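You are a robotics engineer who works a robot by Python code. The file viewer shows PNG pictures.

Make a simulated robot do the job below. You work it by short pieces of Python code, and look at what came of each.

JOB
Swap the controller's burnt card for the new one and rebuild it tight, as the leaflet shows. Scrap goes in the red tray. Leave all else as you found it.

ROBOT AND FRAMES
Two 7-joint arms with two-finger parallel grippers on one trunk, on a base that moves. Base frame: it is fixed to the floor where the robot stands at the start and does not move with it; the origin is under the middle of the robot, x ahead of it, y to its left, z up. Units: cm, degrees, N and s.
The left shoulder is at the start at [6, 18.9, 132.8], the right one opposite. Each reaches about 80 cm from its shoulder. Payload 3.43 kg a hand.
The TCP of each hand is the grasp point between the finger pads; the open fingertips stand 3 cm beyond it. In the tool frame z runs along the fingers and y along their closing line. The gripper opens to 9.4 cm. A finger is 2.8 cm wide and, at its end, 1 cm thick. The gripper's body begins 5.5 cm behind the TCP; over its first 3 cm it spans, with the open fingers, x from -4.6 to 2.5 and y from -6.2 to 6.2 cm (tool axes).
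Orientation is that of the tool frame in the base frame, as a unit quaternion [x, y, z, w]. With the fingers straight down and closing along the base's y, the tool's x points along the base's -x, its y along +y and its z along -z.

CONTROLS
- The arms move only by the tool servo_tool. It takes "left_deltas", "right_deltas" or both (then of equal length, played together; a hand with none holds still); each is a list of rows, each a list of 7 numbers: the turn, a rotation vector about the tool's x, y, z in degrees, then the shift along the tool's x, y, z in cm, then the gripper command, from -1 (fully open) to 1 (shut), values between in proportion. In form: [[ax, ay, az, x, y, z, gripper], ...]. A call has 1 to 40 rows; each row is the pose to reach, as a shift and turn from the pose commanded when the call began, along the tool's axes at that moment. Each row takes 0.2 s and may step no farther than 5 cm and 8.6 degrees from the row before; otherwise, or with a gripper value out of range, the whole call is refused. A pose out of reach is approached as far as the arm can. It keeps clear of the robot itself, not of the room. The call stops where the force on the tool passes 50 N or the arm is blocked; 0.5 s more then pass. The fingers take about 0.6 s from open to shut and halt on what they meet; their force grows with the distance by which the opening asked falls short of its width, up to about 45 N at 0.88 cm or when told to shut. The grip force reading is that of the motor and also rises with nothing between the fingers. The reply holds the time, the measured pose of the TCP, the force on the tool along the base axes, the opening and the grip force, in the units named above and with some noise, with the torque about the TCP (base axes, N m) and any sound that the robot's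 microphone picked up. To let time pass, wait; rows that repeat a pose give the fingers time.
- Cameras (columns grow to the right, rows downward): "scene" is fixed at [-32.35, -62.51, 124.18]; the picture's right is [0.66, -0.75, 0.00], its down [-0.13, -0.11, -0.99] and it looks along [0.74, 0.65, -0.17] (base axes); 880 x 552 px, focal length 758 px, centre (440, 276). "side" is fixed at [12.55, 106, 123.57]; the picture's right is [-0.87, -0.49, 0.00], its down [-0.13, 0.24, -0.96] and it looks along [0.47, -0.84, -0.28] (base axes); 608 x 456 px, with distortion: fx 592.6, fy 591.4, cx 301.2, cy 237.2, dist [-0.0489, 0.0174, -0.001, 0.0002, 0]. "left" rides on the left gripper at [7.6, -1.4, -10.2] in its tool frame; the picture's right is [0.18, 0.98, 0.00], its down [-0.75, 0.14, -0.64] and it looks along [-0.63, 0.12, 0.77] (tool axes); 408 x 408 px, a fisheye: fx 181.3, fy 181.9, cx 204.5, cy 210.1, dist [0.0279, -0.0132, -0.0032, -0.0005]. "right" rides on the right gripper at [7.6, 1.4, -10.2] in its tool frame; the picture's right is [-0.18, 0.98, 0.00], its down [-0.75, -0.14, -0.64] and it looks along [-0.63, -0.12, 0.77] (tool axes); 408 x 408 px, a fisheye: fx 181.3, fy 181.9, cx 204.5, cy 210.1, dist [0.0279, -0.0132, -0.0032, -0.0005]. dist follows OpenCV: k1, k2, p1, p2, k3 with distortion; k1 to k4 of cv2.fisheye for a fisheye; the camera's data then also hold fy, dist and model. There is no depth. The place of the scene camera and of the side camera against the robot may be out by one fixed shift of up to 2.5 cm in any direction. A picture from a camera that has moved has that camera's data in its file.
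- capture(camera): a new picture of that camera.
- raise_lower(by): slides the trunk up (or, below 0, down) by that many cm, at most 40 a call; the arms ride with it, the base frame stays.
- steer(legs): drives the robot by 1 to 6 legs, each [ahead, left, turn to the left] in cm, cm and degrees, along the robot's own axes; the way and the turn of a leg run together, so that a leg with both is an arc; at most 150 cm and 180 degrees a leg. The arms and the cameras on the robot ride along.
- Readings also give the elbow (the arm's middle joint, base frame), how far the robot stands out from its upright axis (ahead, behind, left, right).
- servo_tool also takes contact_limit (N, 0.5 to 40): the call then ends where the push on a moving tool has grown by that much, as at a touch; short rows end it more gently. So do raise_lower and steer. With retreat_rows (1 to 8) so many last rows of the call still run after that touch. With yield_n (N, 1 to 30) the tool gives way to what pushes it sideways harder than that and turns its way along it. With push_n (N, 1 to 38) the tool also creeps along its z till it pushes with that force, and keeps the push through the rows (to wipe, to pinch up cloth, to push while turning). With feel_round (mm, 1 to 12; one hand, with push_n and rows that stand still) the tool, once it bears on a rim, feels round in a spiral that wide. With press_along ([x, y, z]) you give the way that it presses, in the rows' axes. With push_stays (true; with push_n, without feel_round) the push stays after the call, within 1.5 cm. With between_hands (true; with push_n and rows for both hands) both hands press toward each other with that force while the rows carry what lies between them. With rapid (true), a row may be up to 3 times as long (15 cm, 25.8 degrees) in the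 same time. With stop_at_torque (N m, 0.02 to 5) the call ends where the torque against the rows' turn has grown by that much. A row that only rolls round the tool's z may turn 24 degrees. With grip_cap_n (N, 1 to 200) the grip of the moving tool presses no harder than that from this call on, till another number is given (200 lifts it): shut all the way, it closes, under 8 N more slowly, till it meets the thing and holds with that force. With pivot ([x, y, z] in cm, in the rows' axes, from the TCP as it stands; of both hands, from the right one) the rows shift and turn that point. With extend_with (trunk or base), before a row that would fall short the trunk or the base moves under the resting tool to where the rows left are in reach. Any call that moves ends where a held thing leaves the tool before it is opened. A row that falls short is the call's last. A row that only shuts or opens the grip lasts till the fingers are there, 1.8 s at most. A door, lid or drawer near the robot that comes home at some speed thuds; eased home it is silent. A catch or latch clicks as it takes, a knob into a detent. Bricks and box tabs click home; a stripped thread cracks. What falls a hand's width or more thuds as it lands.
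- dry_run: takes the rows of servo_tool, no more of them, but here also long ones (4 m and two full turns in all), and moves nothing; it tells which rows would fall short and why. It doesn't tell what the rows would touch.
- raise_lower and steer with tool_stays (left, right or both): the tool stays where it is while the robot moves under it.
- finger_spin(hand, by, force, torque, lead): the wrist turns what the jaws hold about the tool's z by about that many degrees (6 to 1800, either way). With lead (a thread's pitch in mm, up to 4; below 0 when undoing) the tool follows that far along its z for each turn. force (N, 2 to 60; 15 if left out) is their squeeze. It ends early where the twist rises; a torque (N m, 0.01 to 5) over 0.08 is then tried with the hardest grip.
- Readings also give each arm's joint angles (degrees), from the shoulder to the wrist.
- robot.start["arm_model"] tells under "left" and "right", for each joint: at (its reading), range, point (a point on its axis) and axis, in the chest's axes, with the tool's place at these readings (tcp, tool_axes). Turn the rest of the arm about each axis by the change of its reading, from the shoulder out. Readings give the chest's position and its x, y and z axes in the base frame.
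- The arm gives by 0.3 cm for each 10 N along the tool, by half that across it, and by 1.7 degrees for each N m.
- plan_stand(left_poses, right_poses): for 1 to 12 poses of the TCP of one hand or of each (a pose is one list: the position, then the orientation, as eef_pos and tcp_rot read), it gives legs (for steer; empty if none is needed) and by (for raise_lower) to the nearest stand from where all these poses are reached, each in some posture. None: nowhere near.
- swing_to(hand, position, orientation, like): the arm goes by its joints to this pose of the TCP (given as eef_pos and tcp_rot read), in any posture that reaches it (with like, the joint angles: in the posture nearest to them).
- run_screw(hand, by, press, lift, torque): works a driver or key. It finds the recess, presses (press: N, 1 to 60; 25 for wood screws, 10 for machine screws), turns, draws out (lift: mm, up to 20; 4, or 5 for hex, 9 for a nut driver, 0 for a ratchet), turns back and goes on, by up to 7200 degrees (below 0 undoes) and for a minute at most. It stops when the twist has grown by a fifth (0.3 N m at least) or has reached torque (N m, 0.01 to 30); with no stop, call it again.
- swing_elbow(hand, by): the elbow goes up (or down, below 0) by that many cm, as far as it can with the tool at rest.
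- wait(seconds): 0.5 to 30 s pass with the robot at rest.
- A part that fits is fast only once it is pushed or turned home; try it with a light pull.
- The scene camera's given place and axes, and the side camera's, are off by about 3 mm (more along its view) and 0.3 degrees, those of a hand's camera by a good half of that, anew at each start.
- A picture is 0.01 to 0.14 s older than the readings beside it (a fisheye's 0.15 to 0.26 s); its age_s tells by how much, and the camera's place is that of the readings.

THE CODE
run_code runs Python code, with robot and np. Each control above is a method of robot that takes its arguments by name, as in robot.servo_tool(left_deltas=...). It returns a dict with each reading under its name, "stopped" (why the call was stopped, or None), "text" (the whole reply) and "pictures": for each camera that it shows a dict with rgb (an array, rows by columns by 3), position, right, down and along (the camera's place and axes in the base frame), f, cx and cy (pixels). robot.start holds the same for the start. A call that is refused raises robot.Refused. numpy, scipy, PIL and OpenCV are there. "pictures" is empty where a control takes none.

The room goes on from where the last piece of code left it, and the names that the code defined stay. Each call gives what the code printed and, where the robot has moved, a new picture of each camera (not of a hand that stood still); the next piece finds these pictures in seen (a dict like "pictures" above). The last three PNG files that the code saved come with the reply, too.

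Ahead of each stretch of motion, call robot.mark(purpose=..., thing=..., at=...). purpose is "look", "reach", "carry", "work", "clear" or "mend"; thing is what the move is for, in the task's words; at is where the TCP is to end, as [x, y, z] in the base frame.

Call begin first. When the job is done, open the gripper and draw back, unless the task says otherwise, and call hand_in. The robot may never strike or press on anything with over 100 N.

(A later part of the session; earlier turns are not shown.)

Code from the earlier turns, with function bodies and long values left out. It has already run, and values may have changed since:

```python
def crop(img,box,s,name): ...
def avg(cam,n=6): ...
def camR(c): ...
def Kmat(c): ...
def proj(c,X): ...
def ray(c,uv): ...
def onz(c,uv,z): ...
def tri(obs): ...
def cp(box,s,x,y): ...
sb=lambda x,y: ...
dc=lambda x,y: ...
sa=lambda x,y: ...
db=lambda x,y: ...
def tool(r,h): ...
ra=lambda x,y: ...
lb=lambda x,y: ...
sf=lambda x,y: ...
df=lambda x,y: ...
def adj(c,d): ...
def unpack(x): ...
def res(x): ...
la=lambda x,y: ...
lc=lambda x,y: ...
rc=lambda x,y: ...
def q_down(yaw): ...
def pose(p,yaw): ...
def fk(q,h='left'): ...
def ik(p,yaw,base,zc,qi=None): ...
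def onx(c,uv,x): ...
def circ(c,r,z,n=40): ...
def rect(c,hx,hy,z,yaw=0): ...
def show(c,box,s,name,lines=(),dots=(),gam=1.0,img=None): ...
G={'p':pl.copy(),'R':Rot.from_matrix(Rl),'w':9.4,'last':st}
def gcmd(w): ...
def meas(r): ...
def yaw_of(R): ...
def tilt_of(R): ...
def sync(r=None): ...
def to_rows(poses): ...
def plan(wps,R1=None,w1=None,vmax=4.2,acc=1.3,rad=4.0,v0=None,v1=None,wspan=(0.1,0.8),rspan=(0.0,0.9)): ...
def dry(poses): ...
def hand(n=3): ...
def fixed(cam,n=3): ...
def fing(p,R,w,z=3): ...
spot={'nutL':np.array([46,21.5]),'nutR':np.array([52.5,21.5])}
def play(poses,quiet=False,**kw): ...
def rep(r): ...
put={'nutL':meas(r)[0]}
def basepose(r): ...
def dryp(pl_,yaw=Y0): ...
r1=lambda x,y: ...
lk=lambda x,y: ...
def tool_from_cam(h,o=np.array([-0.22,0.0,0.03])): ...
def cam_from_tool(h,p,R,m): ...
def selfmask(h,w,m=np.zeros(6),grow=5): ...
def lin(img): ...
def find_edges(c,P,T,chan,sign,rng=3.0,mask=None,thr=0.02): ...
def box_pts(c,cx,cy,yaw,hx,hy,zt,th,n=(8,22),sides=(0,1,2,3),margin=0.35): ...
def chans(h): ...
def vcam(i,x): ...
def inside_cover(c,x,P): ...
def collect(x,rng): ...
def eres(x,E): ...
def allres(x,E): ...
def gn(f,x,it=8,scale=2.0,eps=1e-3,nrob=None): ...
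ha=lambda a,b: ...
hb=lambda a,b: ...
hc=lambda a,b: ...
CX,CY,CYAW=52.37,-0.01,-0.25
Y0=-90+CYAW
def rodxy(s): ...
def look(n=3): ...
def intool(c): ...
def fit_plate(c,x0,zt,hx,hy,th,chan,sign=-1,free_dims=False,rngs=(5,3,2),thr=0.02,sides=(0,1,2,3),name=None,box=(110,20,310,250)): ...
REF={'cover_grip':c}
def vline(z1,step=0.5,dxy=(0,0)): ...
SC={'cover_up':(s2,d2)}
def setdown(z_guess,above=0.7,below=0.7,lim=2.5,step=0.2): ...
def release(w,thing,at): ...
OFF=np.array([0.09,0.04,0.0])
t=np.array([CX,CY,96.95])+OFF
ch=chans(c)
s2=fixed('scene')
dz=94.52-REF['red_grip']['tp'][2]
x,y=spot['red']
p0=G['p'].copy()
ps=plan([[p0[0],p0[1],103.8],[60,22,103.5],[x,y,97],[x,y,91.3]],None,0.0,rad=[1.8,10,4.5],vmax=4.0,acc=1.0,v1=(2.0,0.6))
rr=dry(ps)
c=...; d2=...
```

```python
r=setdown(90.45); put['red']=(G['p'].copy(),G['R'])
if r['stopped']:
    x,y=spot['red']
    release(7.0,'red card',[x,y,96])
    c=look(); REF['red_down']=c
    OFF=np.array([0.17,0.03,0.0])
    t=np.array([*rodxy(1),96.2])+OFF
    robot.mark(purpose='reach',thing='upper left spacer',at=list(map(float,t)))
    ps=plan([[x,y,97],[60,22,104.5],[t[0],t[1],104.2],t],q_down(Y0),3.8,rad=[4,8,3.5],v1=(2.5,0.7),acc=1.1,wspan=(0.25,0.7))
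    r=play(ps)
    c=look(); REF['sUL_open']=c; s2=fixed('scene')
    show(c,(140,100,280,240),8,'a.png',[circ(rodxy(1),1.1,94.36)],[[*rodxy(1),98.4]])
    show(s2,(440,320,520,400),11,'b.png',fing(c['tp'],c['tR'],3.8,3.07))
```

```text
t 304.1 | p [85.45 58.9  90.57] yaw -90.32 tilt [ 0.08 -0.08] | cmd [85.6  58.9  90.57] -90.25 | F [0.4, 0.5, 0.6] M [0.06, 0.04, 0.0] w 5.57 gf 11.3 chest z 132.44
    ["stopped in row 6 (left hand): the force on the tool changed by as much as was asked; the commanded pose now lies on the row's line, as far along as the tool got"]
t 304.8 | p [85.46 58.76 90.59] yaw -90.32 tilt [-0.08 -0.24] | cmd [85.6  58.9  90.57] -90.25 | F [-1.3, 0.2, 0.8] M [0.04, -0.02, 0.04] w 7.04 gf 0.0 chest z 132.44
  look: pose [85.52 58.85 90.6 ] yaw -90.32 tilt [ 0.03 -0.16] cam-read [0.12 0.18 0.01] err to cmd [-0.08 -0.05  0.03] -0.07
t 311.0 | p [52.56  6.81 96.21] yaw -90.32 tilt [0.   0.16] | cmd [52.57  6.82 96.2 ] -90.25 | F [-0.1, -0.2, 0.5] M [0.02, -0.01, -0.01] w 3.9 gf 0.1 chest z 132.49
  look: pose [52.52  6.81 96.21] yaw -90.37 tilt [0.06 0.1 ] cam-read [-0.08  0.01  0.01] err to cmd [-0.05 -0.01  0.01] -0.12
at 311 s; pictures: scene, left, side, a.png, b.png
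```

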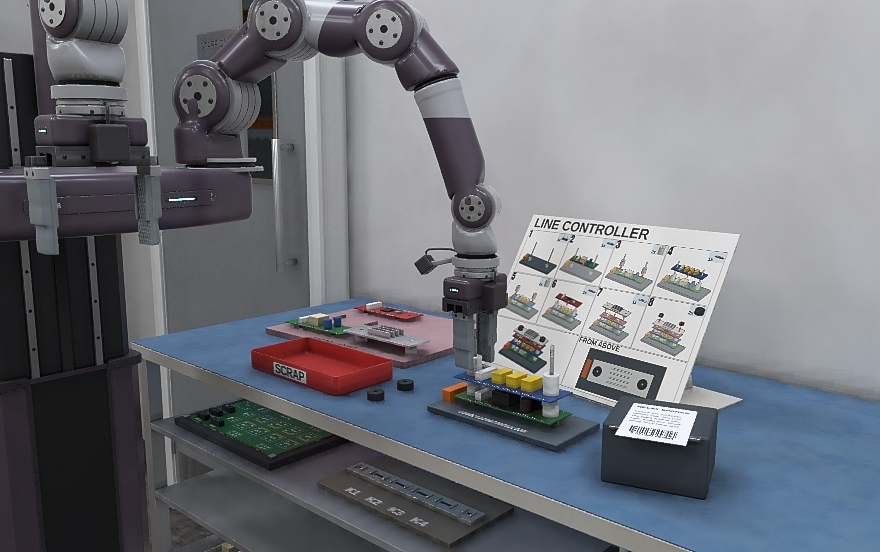

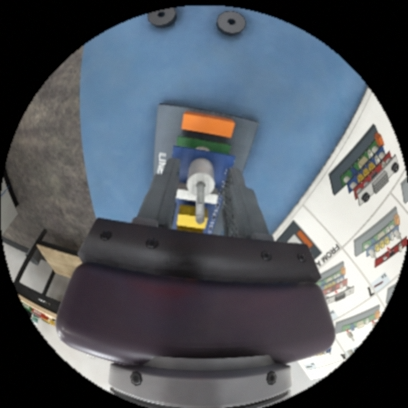

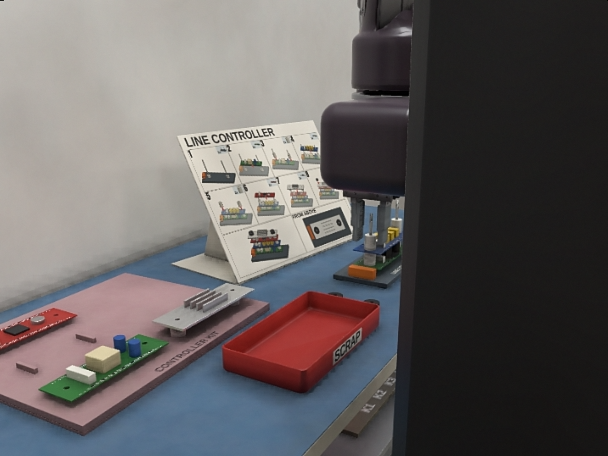

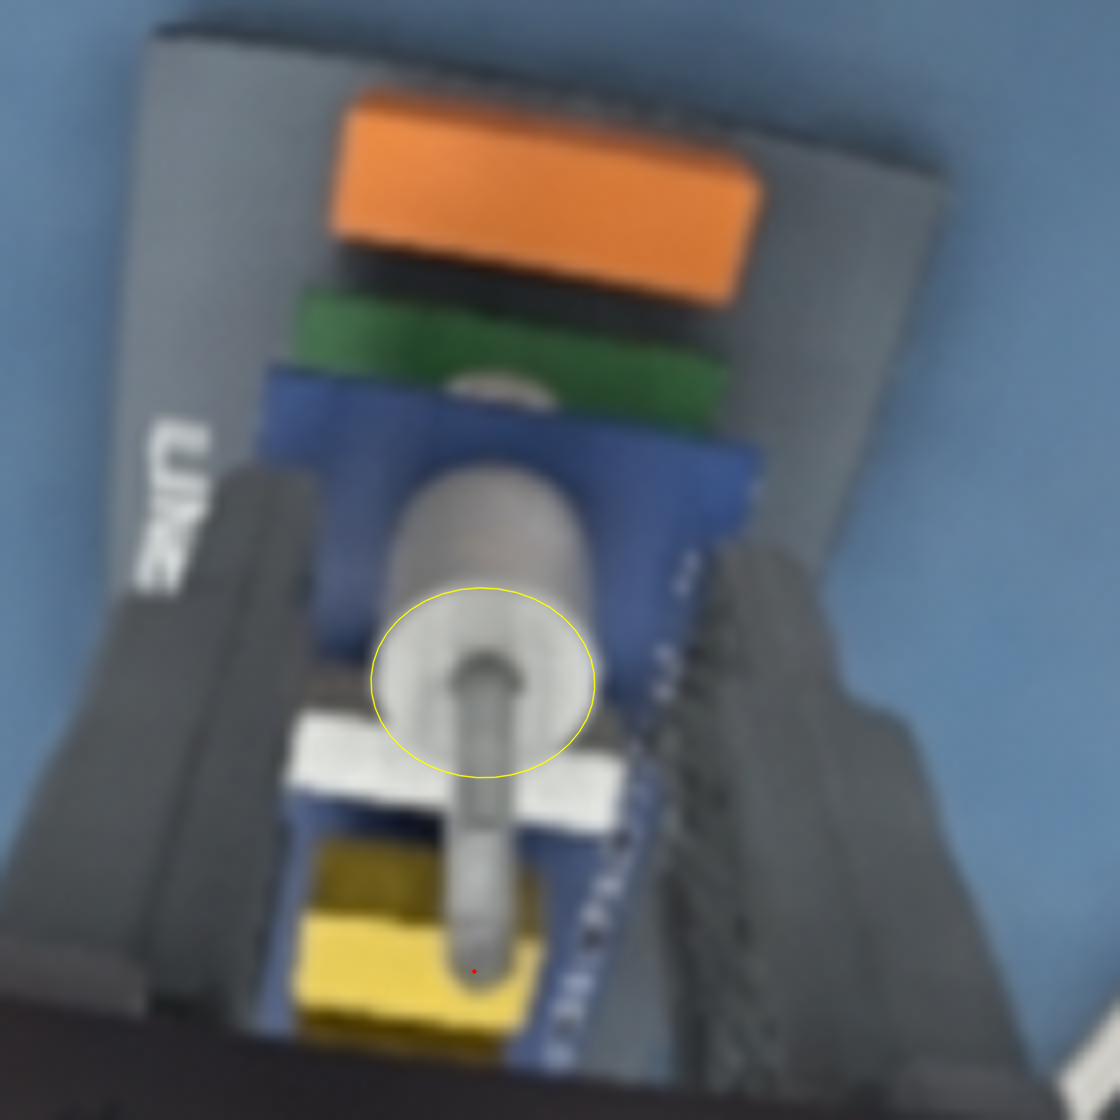

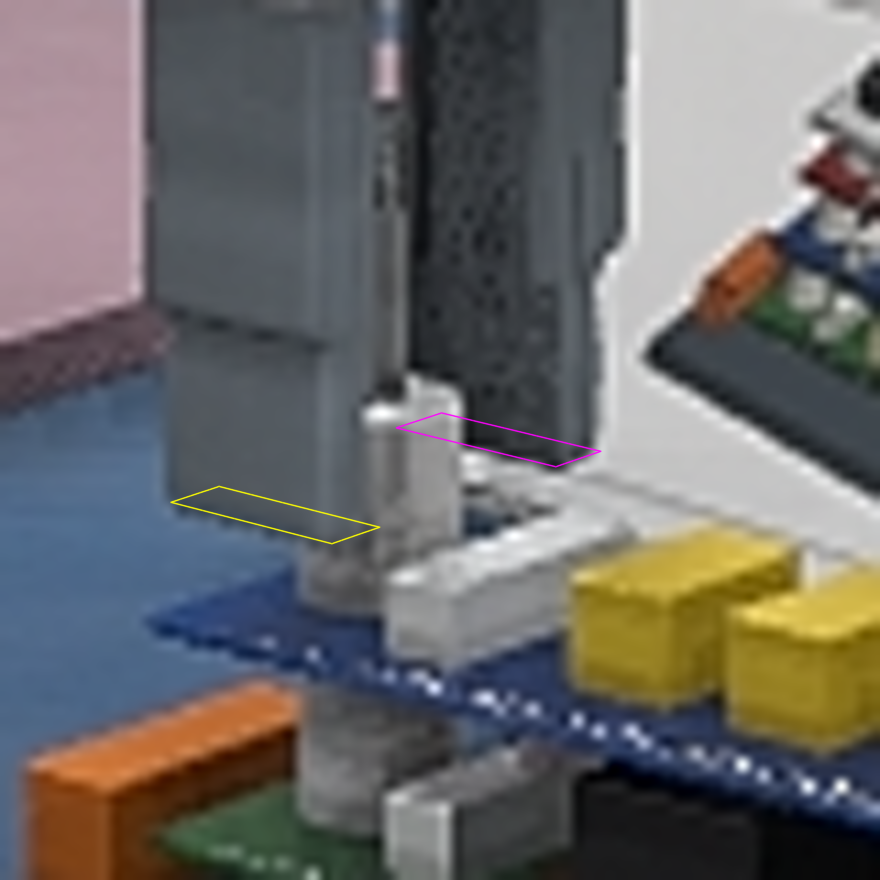

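```python
spot.update({'sUL':np.array([59,21.5]),'sUR':np.array([59,16.8]),'sLL':np.array([52.5,16.8]),'sLR':np.array([46,16.8])})
GR={}
def take_spacer(key,thing,zbot,dxy):
    x,y=spot[key]; h=G['p'][2]-zbot
    robot.mark(purpose='carry',thing=thing,at=[float(x),float(y),86.05+h])
    r=play([(G['p']+[dxy[0],dxy[1],0],G['R'],0.0)],grip_cap_n=12)
    c=look(); REF[key+'_grip']=c; h=c['tp'][2]-zbot; GR[key]=h
    assert 2.0<r['left_grip_width']<2.4
    r=play(vline(98.9+h,0.5),contact_limit=9)
    c=look(); REF[key+'_up']=c; SC[key+'_up']=(fixed('scene'),fixed('side'))
    return r
def stand_spacer(key):
    x,y=spot[key]; h=GR[key]; p0=G['p'].copy()
    ps=plan([[p0[0],p0[1],p0[2]+1.6],[x,y,p0[2]+1.4],[x,y,86.1+h+0.8]],None,0.0,rad=[1.5,5],vmax=3.8,acc=1.0,v1=(2.0,0.6))
    r=play(ps); r=setdown(86.1+h); put[key]=(G['p'].copy(),G['R']); return r
r=take_spacer('sUL','upper left spacer',91.55,(-0.06,0))
c=REF['sUL_up']; s2,d2=SC['sUL_up']
show(c,(140,100,280,240),8,'a.png',dots=[[*rodxy(1),98.4]])
show(s2,(440,290,520,370),11,'b.png')
show(d2,(340,180,410,250),12,'c.png')
```

```text
t 312.8 | p [52.32  6.74 96.27] yaw -90.32 tilt [0.08 0.08] | cmd [52.51  6.82 96.2 ] -90.25 | F [0.6, -0.2, 0.7] M [-0.02, 0.02, -0.01] w 2.13 gf 12.3 chest z 132.49
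  look: pose [52.36  6.86 96.24] yaw -90.41 tilt [0.08 0.05] cam-read [ 0.08  0.24 -0.05] err to cmd [-0.15  0.04  0.04] -0.16
t 316.2 | p [ 52.3    6.84 103.62] yaw -90.32 tilt [0.08 0.08] | cmd [ 52.51   6.82 103.59] -90.25 | F [-0.5, 0.7, -0.1] M [-0.01, -0.02, 0.0] w 2.13 gf 12.1 chest z 132.49
  look: pose [ 52.31   6.82 103.66] yaw -90.41 tilt [0.16 0.05] cam-read [ 0.01 -0.04  0.07] err to cmd [-0.2   0.    0.06] -0.16
at 316 s; pictures: scene, left, side, a.png, b.png, c.png
```

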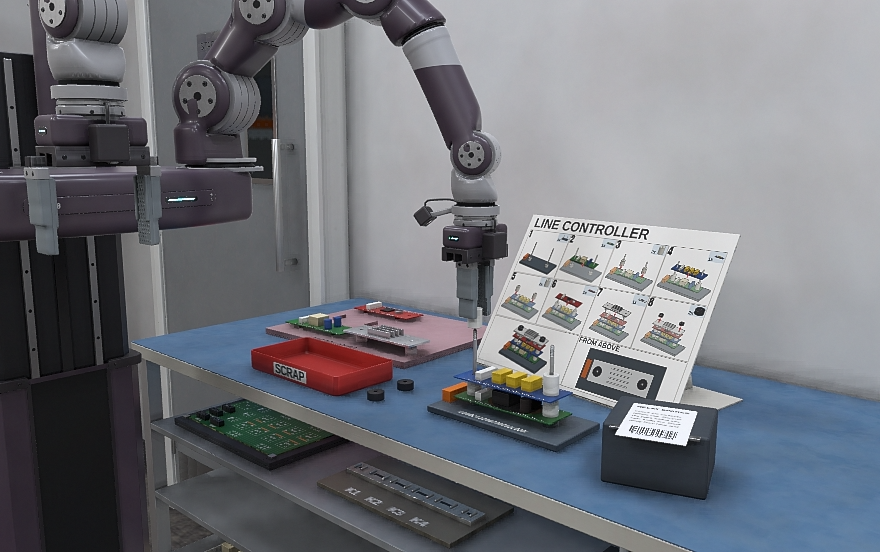

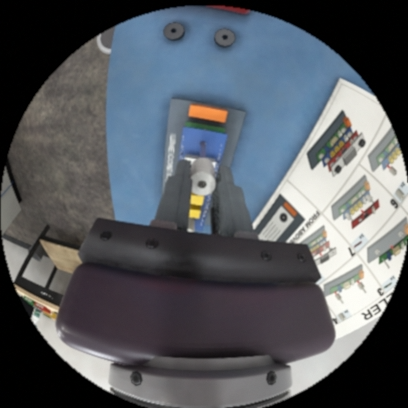

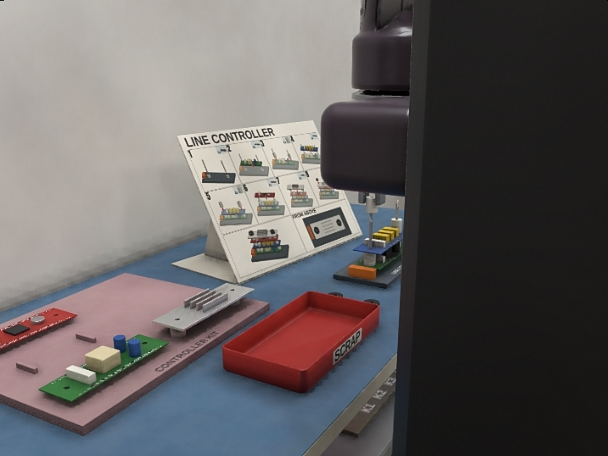

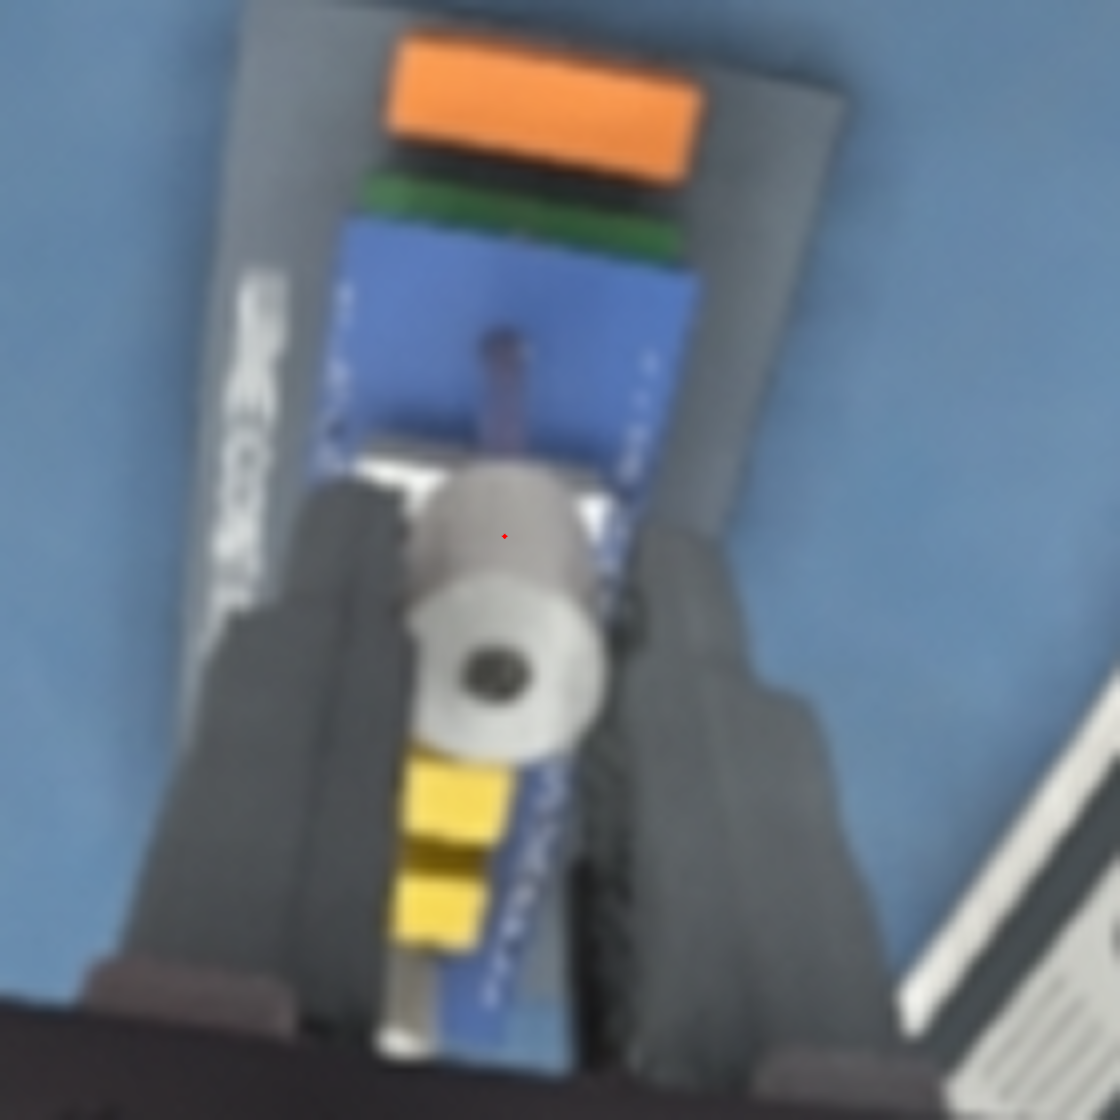

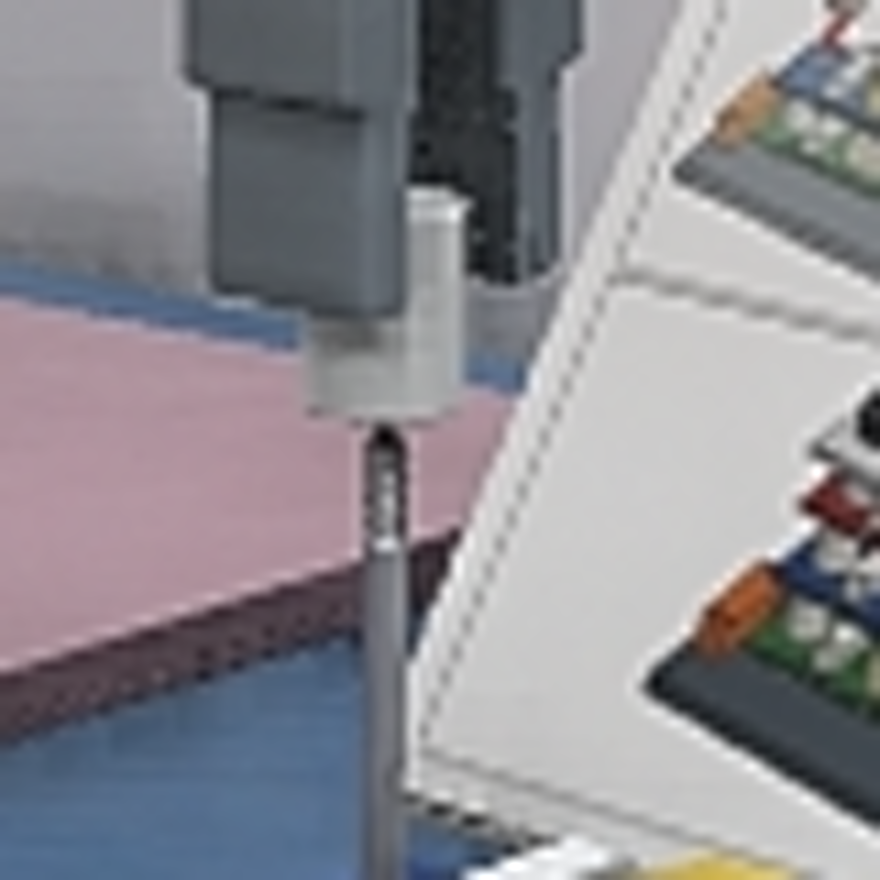

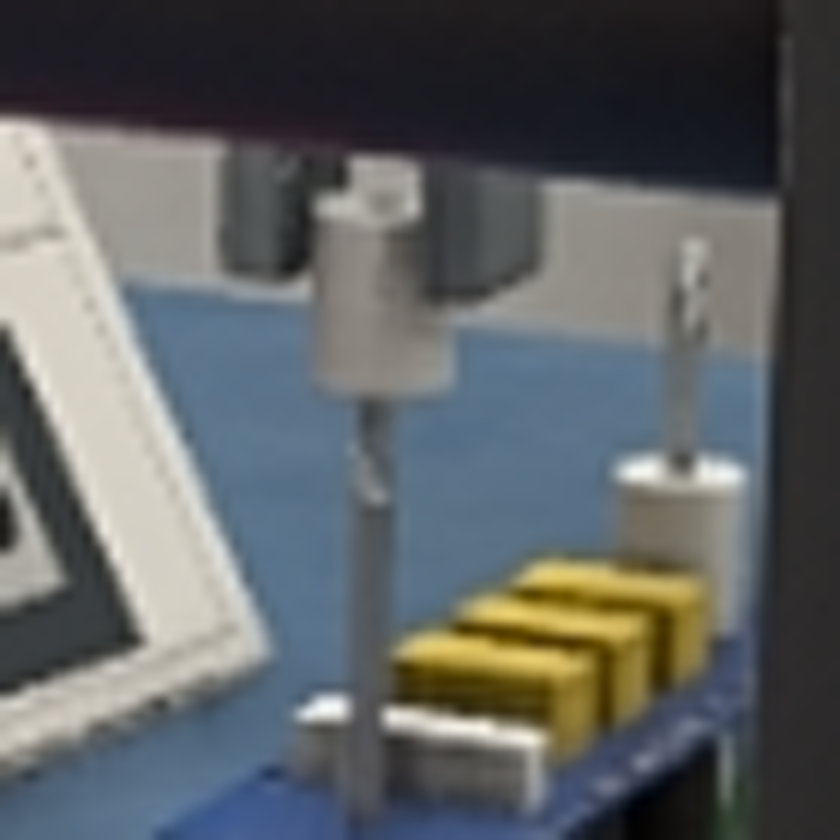

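```python
def reach_spacer(key,thing,s,z,prev,prevthing,w=3.8):
    p0=G['p'].copy()
    release(w,prevthing,[p0[0],p0[1],103])
    c=look(); REF[prev+'_down']=c
    t=np.array([*rodxy(s),z])+OFF
    robot.mark(purpose='reach',thing=thing,at=list(map(float,t)))
    ps=plan([[p0[0],p0[1],104.3],[t[0],t[1],104.3],t],q_down(Y0),w,rad=[6,3.0],v1=(2.5,0.7),acc=1.1)
    r=play(ps); c=look(); REF[key+'_open']=c; return c
r=stand_spacer('sUL'); assert r['stopped']
OFF=np.array([0.14,0.02,0.0])
c=reach_spacer('sUR','upper right spacer',-1,96.2,'sUL','upper left spacer')
s2=fixed('scene')
show(c,(140,100,280,240),8,'a.png',[circ(rodxy(-1),1.1,94.36)],[[*rodxy(-1),98.4]])
show(s2,(360,340,600,440),5,'b.png')
```

```text
t 319.4 | p [59.05 21.5  91.62] yaw -90.32 tilt [0.   0.16] | cmd [59.   21.5  91.59] -90.25 | F [-0.4, -0.1, 0.2] M [0.04, 0.0, -0.06] w 2.13 gf 11.6 chest z 132.49
t 321.2 | p [58.89 21.51 90.53] yaw -90.32 tilt [0.   0.16] | cmd [59.   21.5  90.53] -90.25 | F [-0.7, 0.7, -0.1] M [0.04, -0.01, -0.01] w 2.13 gf 12.4 chest z 132.49
    ["stopped in row 7 (left hand): the force on the tool changed by as much as was asked; the commanded pose now lies on the row's line, as far along as the tool got"]
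t 321.8 | p [58.93 21.4  90.59] yaw -90.32 tilt [ 0.24 -0.08] | cmd [59.   21.5  90.53] -90.25 | F [-0.1, -0.1, -0.5] M [-0.02, -0.04, -0.01] w 3.84 gf 0.1 chest z 132.49
  look: pose [58.9  21.46 90.6 ] yaw -90.37 tilt [ 0.34 -0.14] cam-read [-0.06  0.12  0.02] err to cmd [-0.1  -0.04  0.07] -0.12
t 325.8 | p [52.31 -6.89 96.29] yaw -90.32 tilt [ 0.16 -0.  ] | cmd [52.48 -6.79 96.2 ] -90.25 | F [0.0, 0.2, -0.4] M [0.02, 0.04, -0.01] w 3.84 gf 0.0 chest z 132.55
  look: pose [52.35 -6.87 96.31] yaw -90.39 tilt [ 0.17 -0.04] cam-read [0.07 0.04 0.03] err to cmd [-0.13 -0.08  0.11] -0.14
at 326 s; pictures: scene, left, side, a.png, b.png
```

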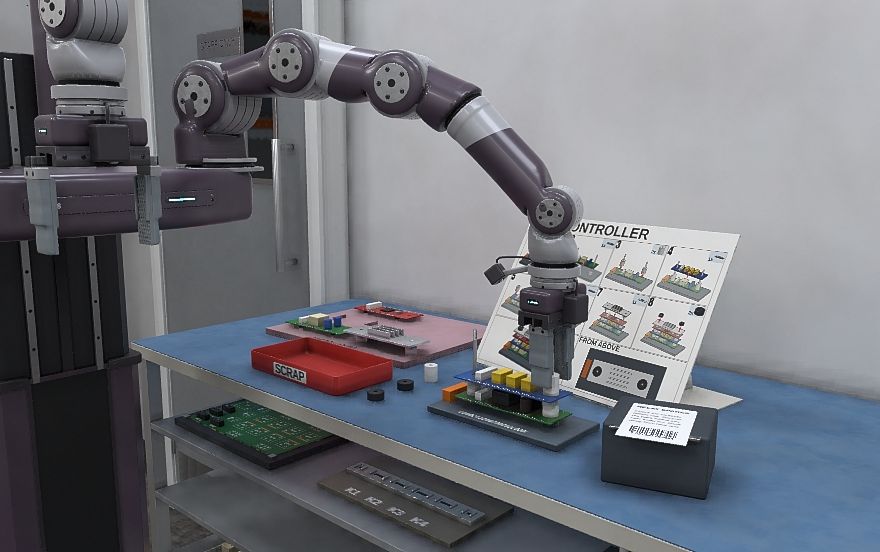

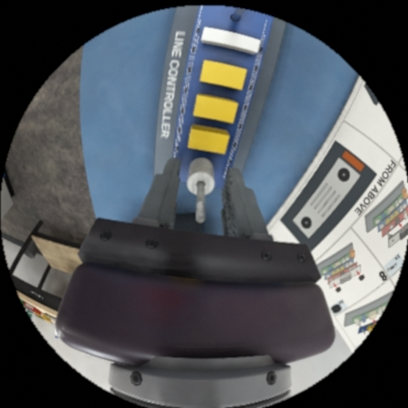

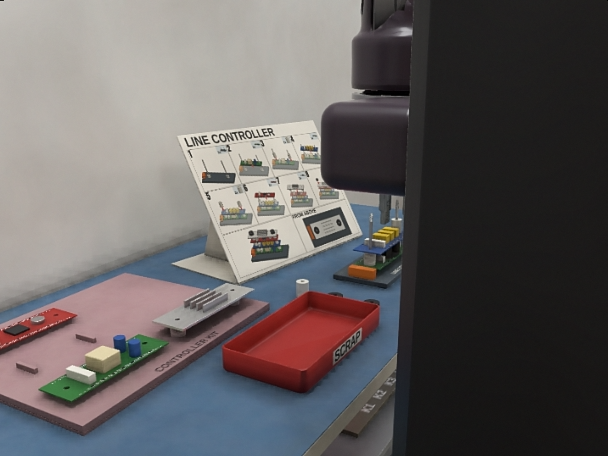

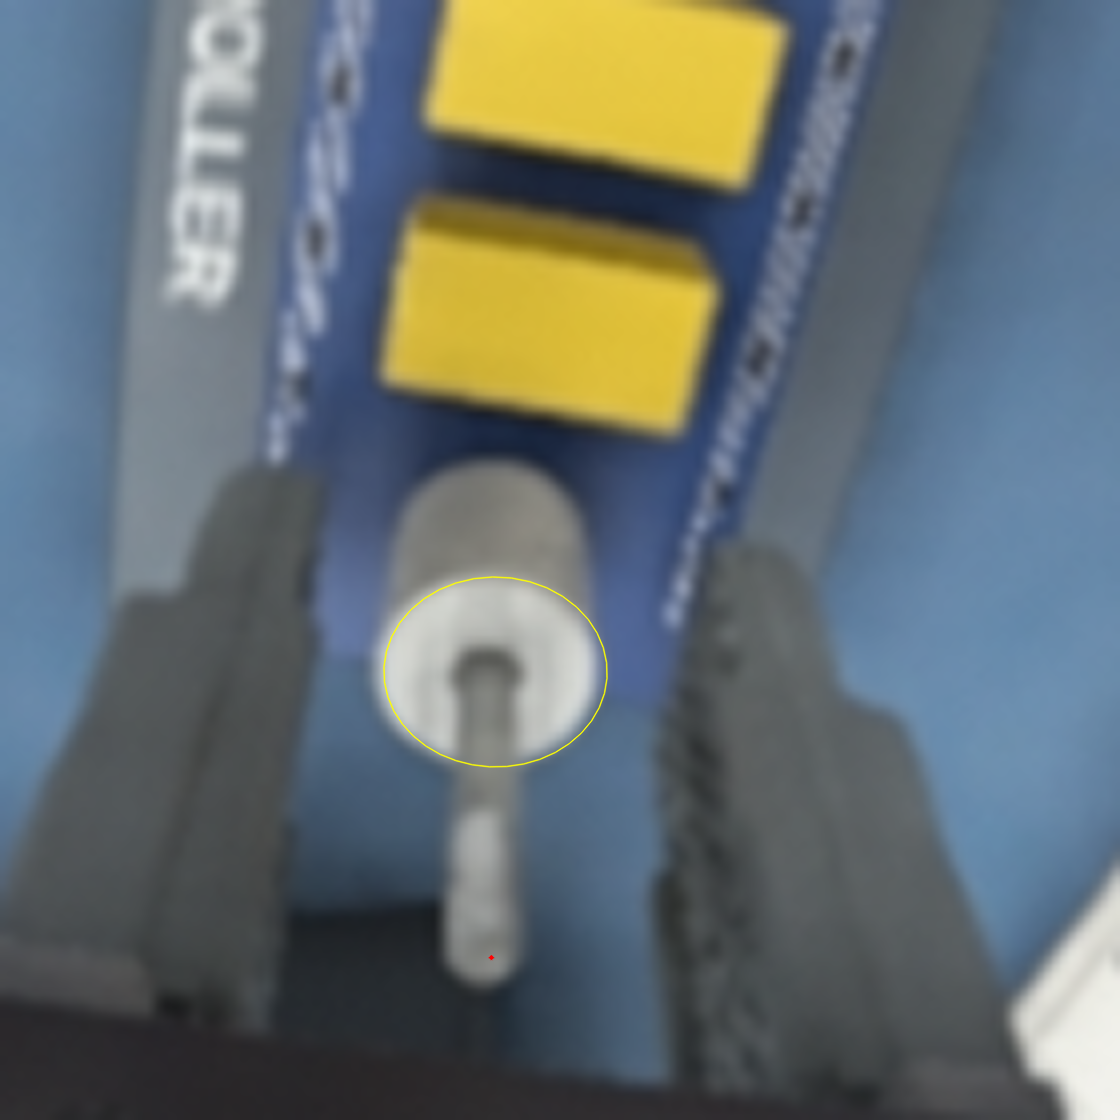

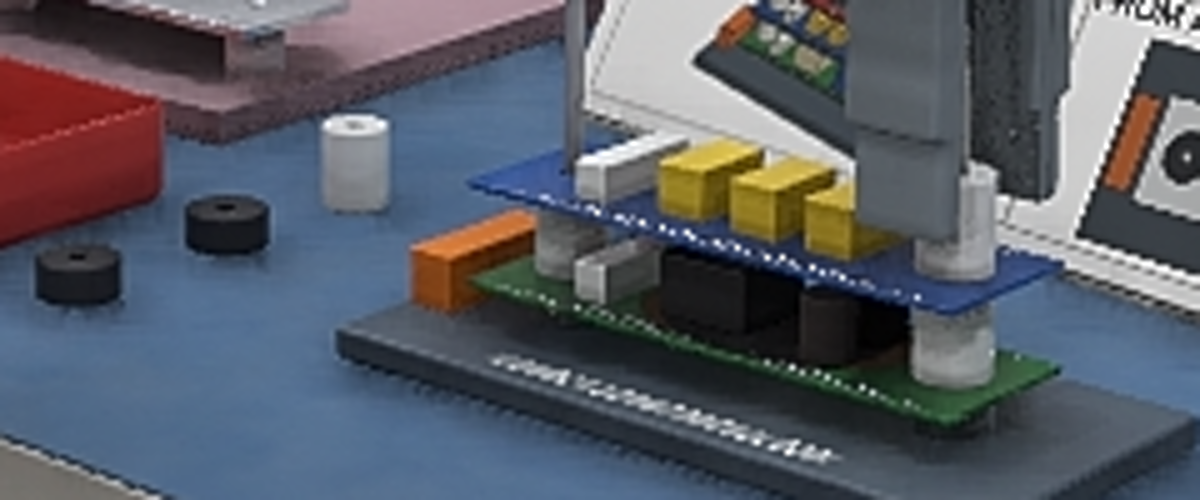

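```python
def stand_spacer(key):
    x,y=spot[key]; h=GR[key]; p0=G['p'].copy()
    ps=plan([[p0[0],p0[1],p0[2]+1.6],[x,y,p0[2]+1.4],[x,y,85.9+h+0.7]],None,0.0,rad=[1.5,5],vmax=3.8,acc=1.0,v1=(2.0,0.6))
    r=play(ps); r=setdown(85.9+h); put[key]=(G['p'].copy(),G['R']); return r
r=take_spacer('sUR','upper right spacer',91.55,(-0.05,0.03)); assert not r['stopped']
dryp([G['p']+[0,0,1.6]],Y0)
r=stand_spacer('sUR'); assert r['stopped']
p0=G['p'].copy()
release(3.8,'upper right spacer',[p0[0],p0[1],103]); REF['sUR_down']=look()
t=np.array([CX,CY,93.95])+OFF
robot.mark(purpose='reach',thing='blue card',at=list(map(float,t)))
ps=plan([[p0[0],p0[1],104],[t[0],t[1],104],t],q_down(Y0),7.0,rad=[6,4.0],v1=(2.5,0.7),acc=1.1,wspan=(0.25,0.65))
r=play(ps); c=look(); REF['blue_open']=c; s2=fixed('scene')
bl=c['rgb'].astype(np.float32)/255; 
xr=fit_plate(c,[CX,CY,CYAW],91.52,2.82,8.6,0.16,bl[...,2]-bl[...,1],name='a.png',thr=0.01)
show(s2,(420,320,590,430),7,'b.png',fing(c['tp'],c['tR'],7.0,3.07)+[rect([CX,CY],2.8,8.6,91.52,CYAW)])
```

```text
t 327.4 | p [52.28 -6.85 96.4 ] yaw -90.49 tilt [ 0.08 -0.24] | cmd [52.43 -6.76 96.2 ] -90.25 | F [-0.6, -1.3, -0.4] M [0.01, 0.02, -0.03] w 2.14 gf 12.8 chest z 132.55
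  look: pose [52.23 -6.8  96.39] yaw -90.40 tilt [ 0.11 -0.2 ] cam-read [-0.1   0.1  -0.02] err to cmd [-0.2  -0.04  0.19] -0.15
t 331.0 | p [ 52.36  -6.72 103.76] yaw -90.49 tilt [ 0.08 -0.24] | cmd [ 52.43  -6.76 103.74] -90.25 | F [-0.7, -0.9, 0.8] M [0.0, 0.01, 0.02] w 2.14 gf 12.8 chest z 132.55
  look: pose [ 52.36  -6.74 103.83] yaw -90.46 tilt [ 0.14 -0.16] cam-read [ 0.01 -0.04  0.15] err to cmd [-0.07  0.02  0.09] -0.21
[ 52.43  -6.76 105.34] every row is in reach
t 334.6 | p [58.97 16.78 91.68] yaw -90.49 tilt [ 0.08 -0.08] | cmd [59.   16.8  91.44] -90.25 | F [-0.2, 0.3, -0.2] M [0.0, -0.01, -0.01] w 2.14 gf 13.0 chest z 132.35
t 336.4 | p [58.9  16.67 90.67] yaw -90.49 tilt [ 0.08 -0.08] | cmd [59.   16.8  90.67] -90.25 | F [-0.3, 0.1, 0.1] M [-0.01, 0.02, 0.02] w 2.14 gf 12.3 chest z 132.35
    ["stopped in row 7 (left hand): the force on the tool changed by as much as was asked; the commanded pose now lies on the row's line, as far along as the tool got"]
t 337.1 | p [58.94 16.63 90.64] yaw -90.49 tilt [0. 0.] | cmd [59.   16.8  90.67] -90.25 | F [0.0, 0.6, 0.1] M [-0.03, 0.0, 0.03] w 3.85 gf 0.0 chest z 132.35
  look: pose [58.97 16.67 90.62] yaw -90.45 tilt [ 0.04 -0.  ] cam-read [ 0.06  0.08 -0.04] err to cmd [-0.03 -0.13 -0.05] -0.20
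t 340.8 | p [52.44 -0.1  93.99] yaw -90.32 tilt [0.24 0.08] | cmd [52.51  0.01 93.95] -90.25 | F [-0.2, 0.7, -0.1] M [0.04, 0.01, 0.0] w 6.93 gf 0.0 chest z 132.35
  look: pose [52.48 -0.02 93.99] yaw -90.32 tilt [0.26 0.04] cam-read [ 0.09  0.15 -0.  ] err to cmd [-0.03 -0.03  0.04] -0.07
  plate [52.38 -0.04 -0.12  2.82  8.6 ] sd [0.   0.01 0.06 0.   0.  ] n 67 med res 0.23 px
at 341 s; pictures: scene, left, side, a.png, b.png
```

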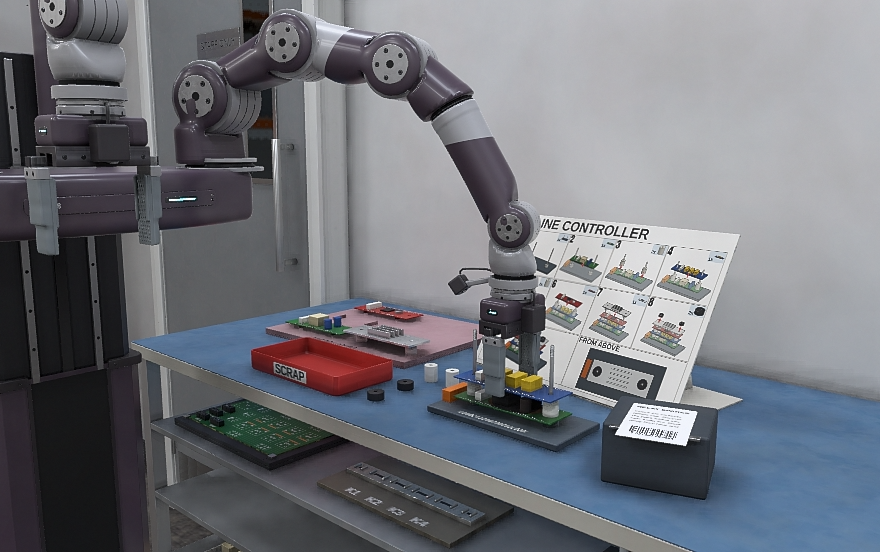

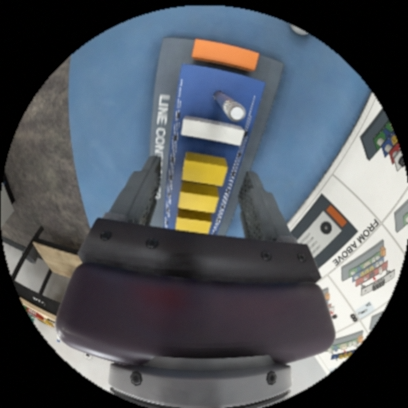

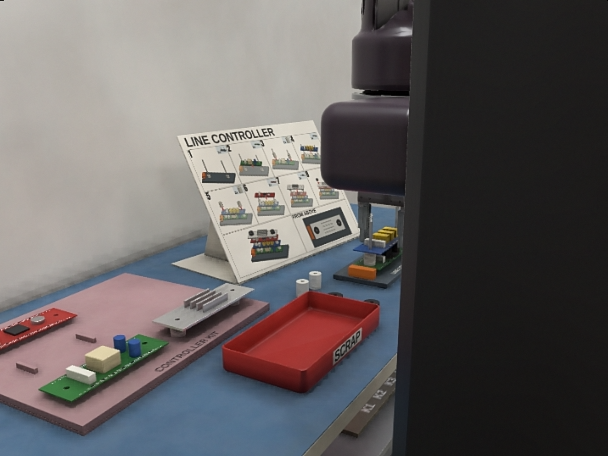

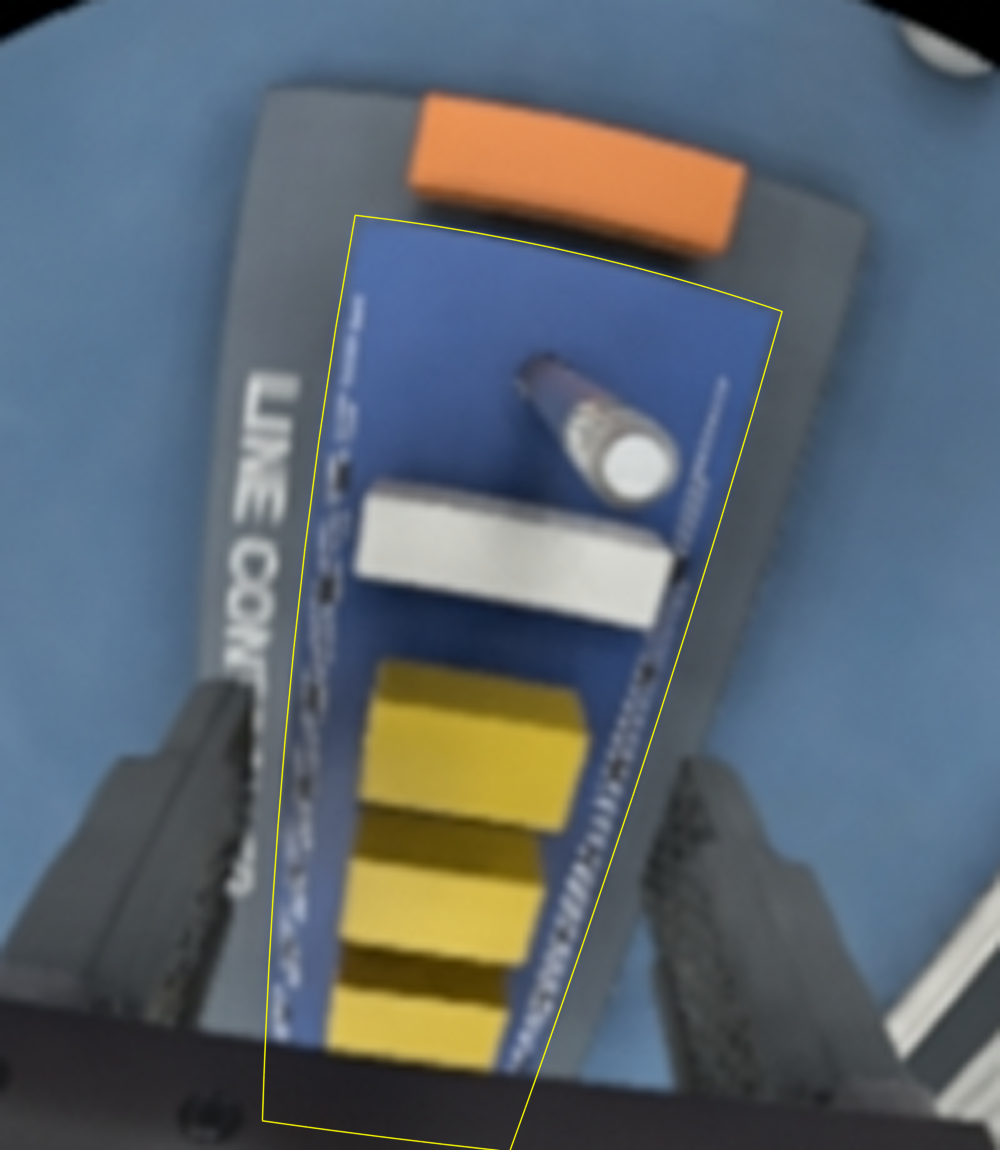

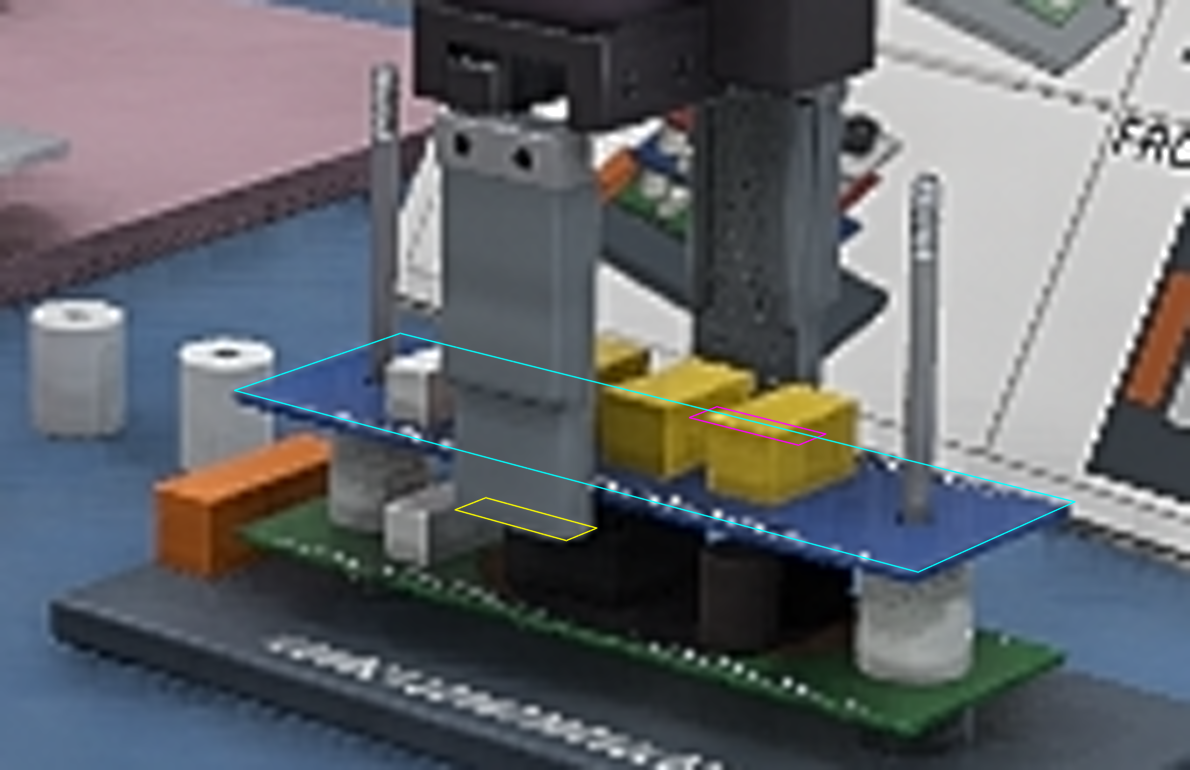

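```python
show(s2,(435,255,555,375),9,'c.png',[np.linspace(c['position'],c['position']-[0,0,2.5],6),np.linspace(c['tp']+[0,-4.6,5.5],c['tp']+[0,-6.8,5.5],6)],[c['position'],c['position']-[0,0,1],c['position']-[0,0,2],[*rodxy(1),98.5],[*rodxy(-1),98.5]])
spot['blue']=np.array([76.1,59.3])
robot.mark(purpose='carry',thing='blue card',at=[76.1,59.3,90.5])
r=play([(G['p']+[-0.05,0,0],G['R'],0.0)],grip_cap_n=14)
c=look(); REF['blue_grip']=c; GR['blue']=c['tp'][2]-91.52; GR['red']=2.49
r=play(vline(101.6,0.5),contact_limit=9)
c=look(); REF['blue_up']=c; s2=fixed('scene'); d2=fixed('side'); SC['blue_up']=(s2,d2)
bl=c['rgb'].astype(np.float32)/255
xr=fit_plate(c,[CX,CY,CYAW],c['tp'][2]-GR['blue'],2.82,8.6,0.16,bl[...,2]-bl[...,1],thr=0.01)
show(c,(150,20,290,150),8,'a.png',dots=[[*rodxy(1),98.5]])
show(s2,(420,290,600,440),7,'b.png')
```

```text
t 342.1 | p [52.39 -0.14 94.03] yaw -90.32 tilt [0.24 0.08] | cmd [52.46  0.01 93.95] -90.25 | F [-1.3, -0.1, -0.8] M [-0.04, -0.01, 0.03] w 5.55 gf 13.1 chest z 132.48
  look: pose [52.43 -0.06 94.02] yaw -90.32 tilt [0.26 0.03] cam-read [ 0.09  0.16 -0.01] err to cmd [-0.03 -0.07  0.07] -0.07
t 345.7 | p [ 52.22  -0.04 101.48] yaw -90.32 tilt [0.24 0.08] | cmd [ 52.46   0.01 101.6 ] -90.25 | F [-0.5, 0.6, -1.5] M [0.02, 0.0, 0.03] w 5.55 gf 12.2 chest z 132.48
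  look: pose [ 52.25  -0.01 101.51] yaw -90.36 tilt [0.26 0.09] cam-read [0.07 0.07 0.06] err to cmd [-0.21 -0.02 -0.09] -0.11
  plate [52.23  0.03 -0.62  2.8   8.6 ] sd [0.01 0.01 0.09 0.01 0.  ] n 38 med res 0.20 px
at 346 s; pictures: scene, left, side, c.png, a.png, b.png
```

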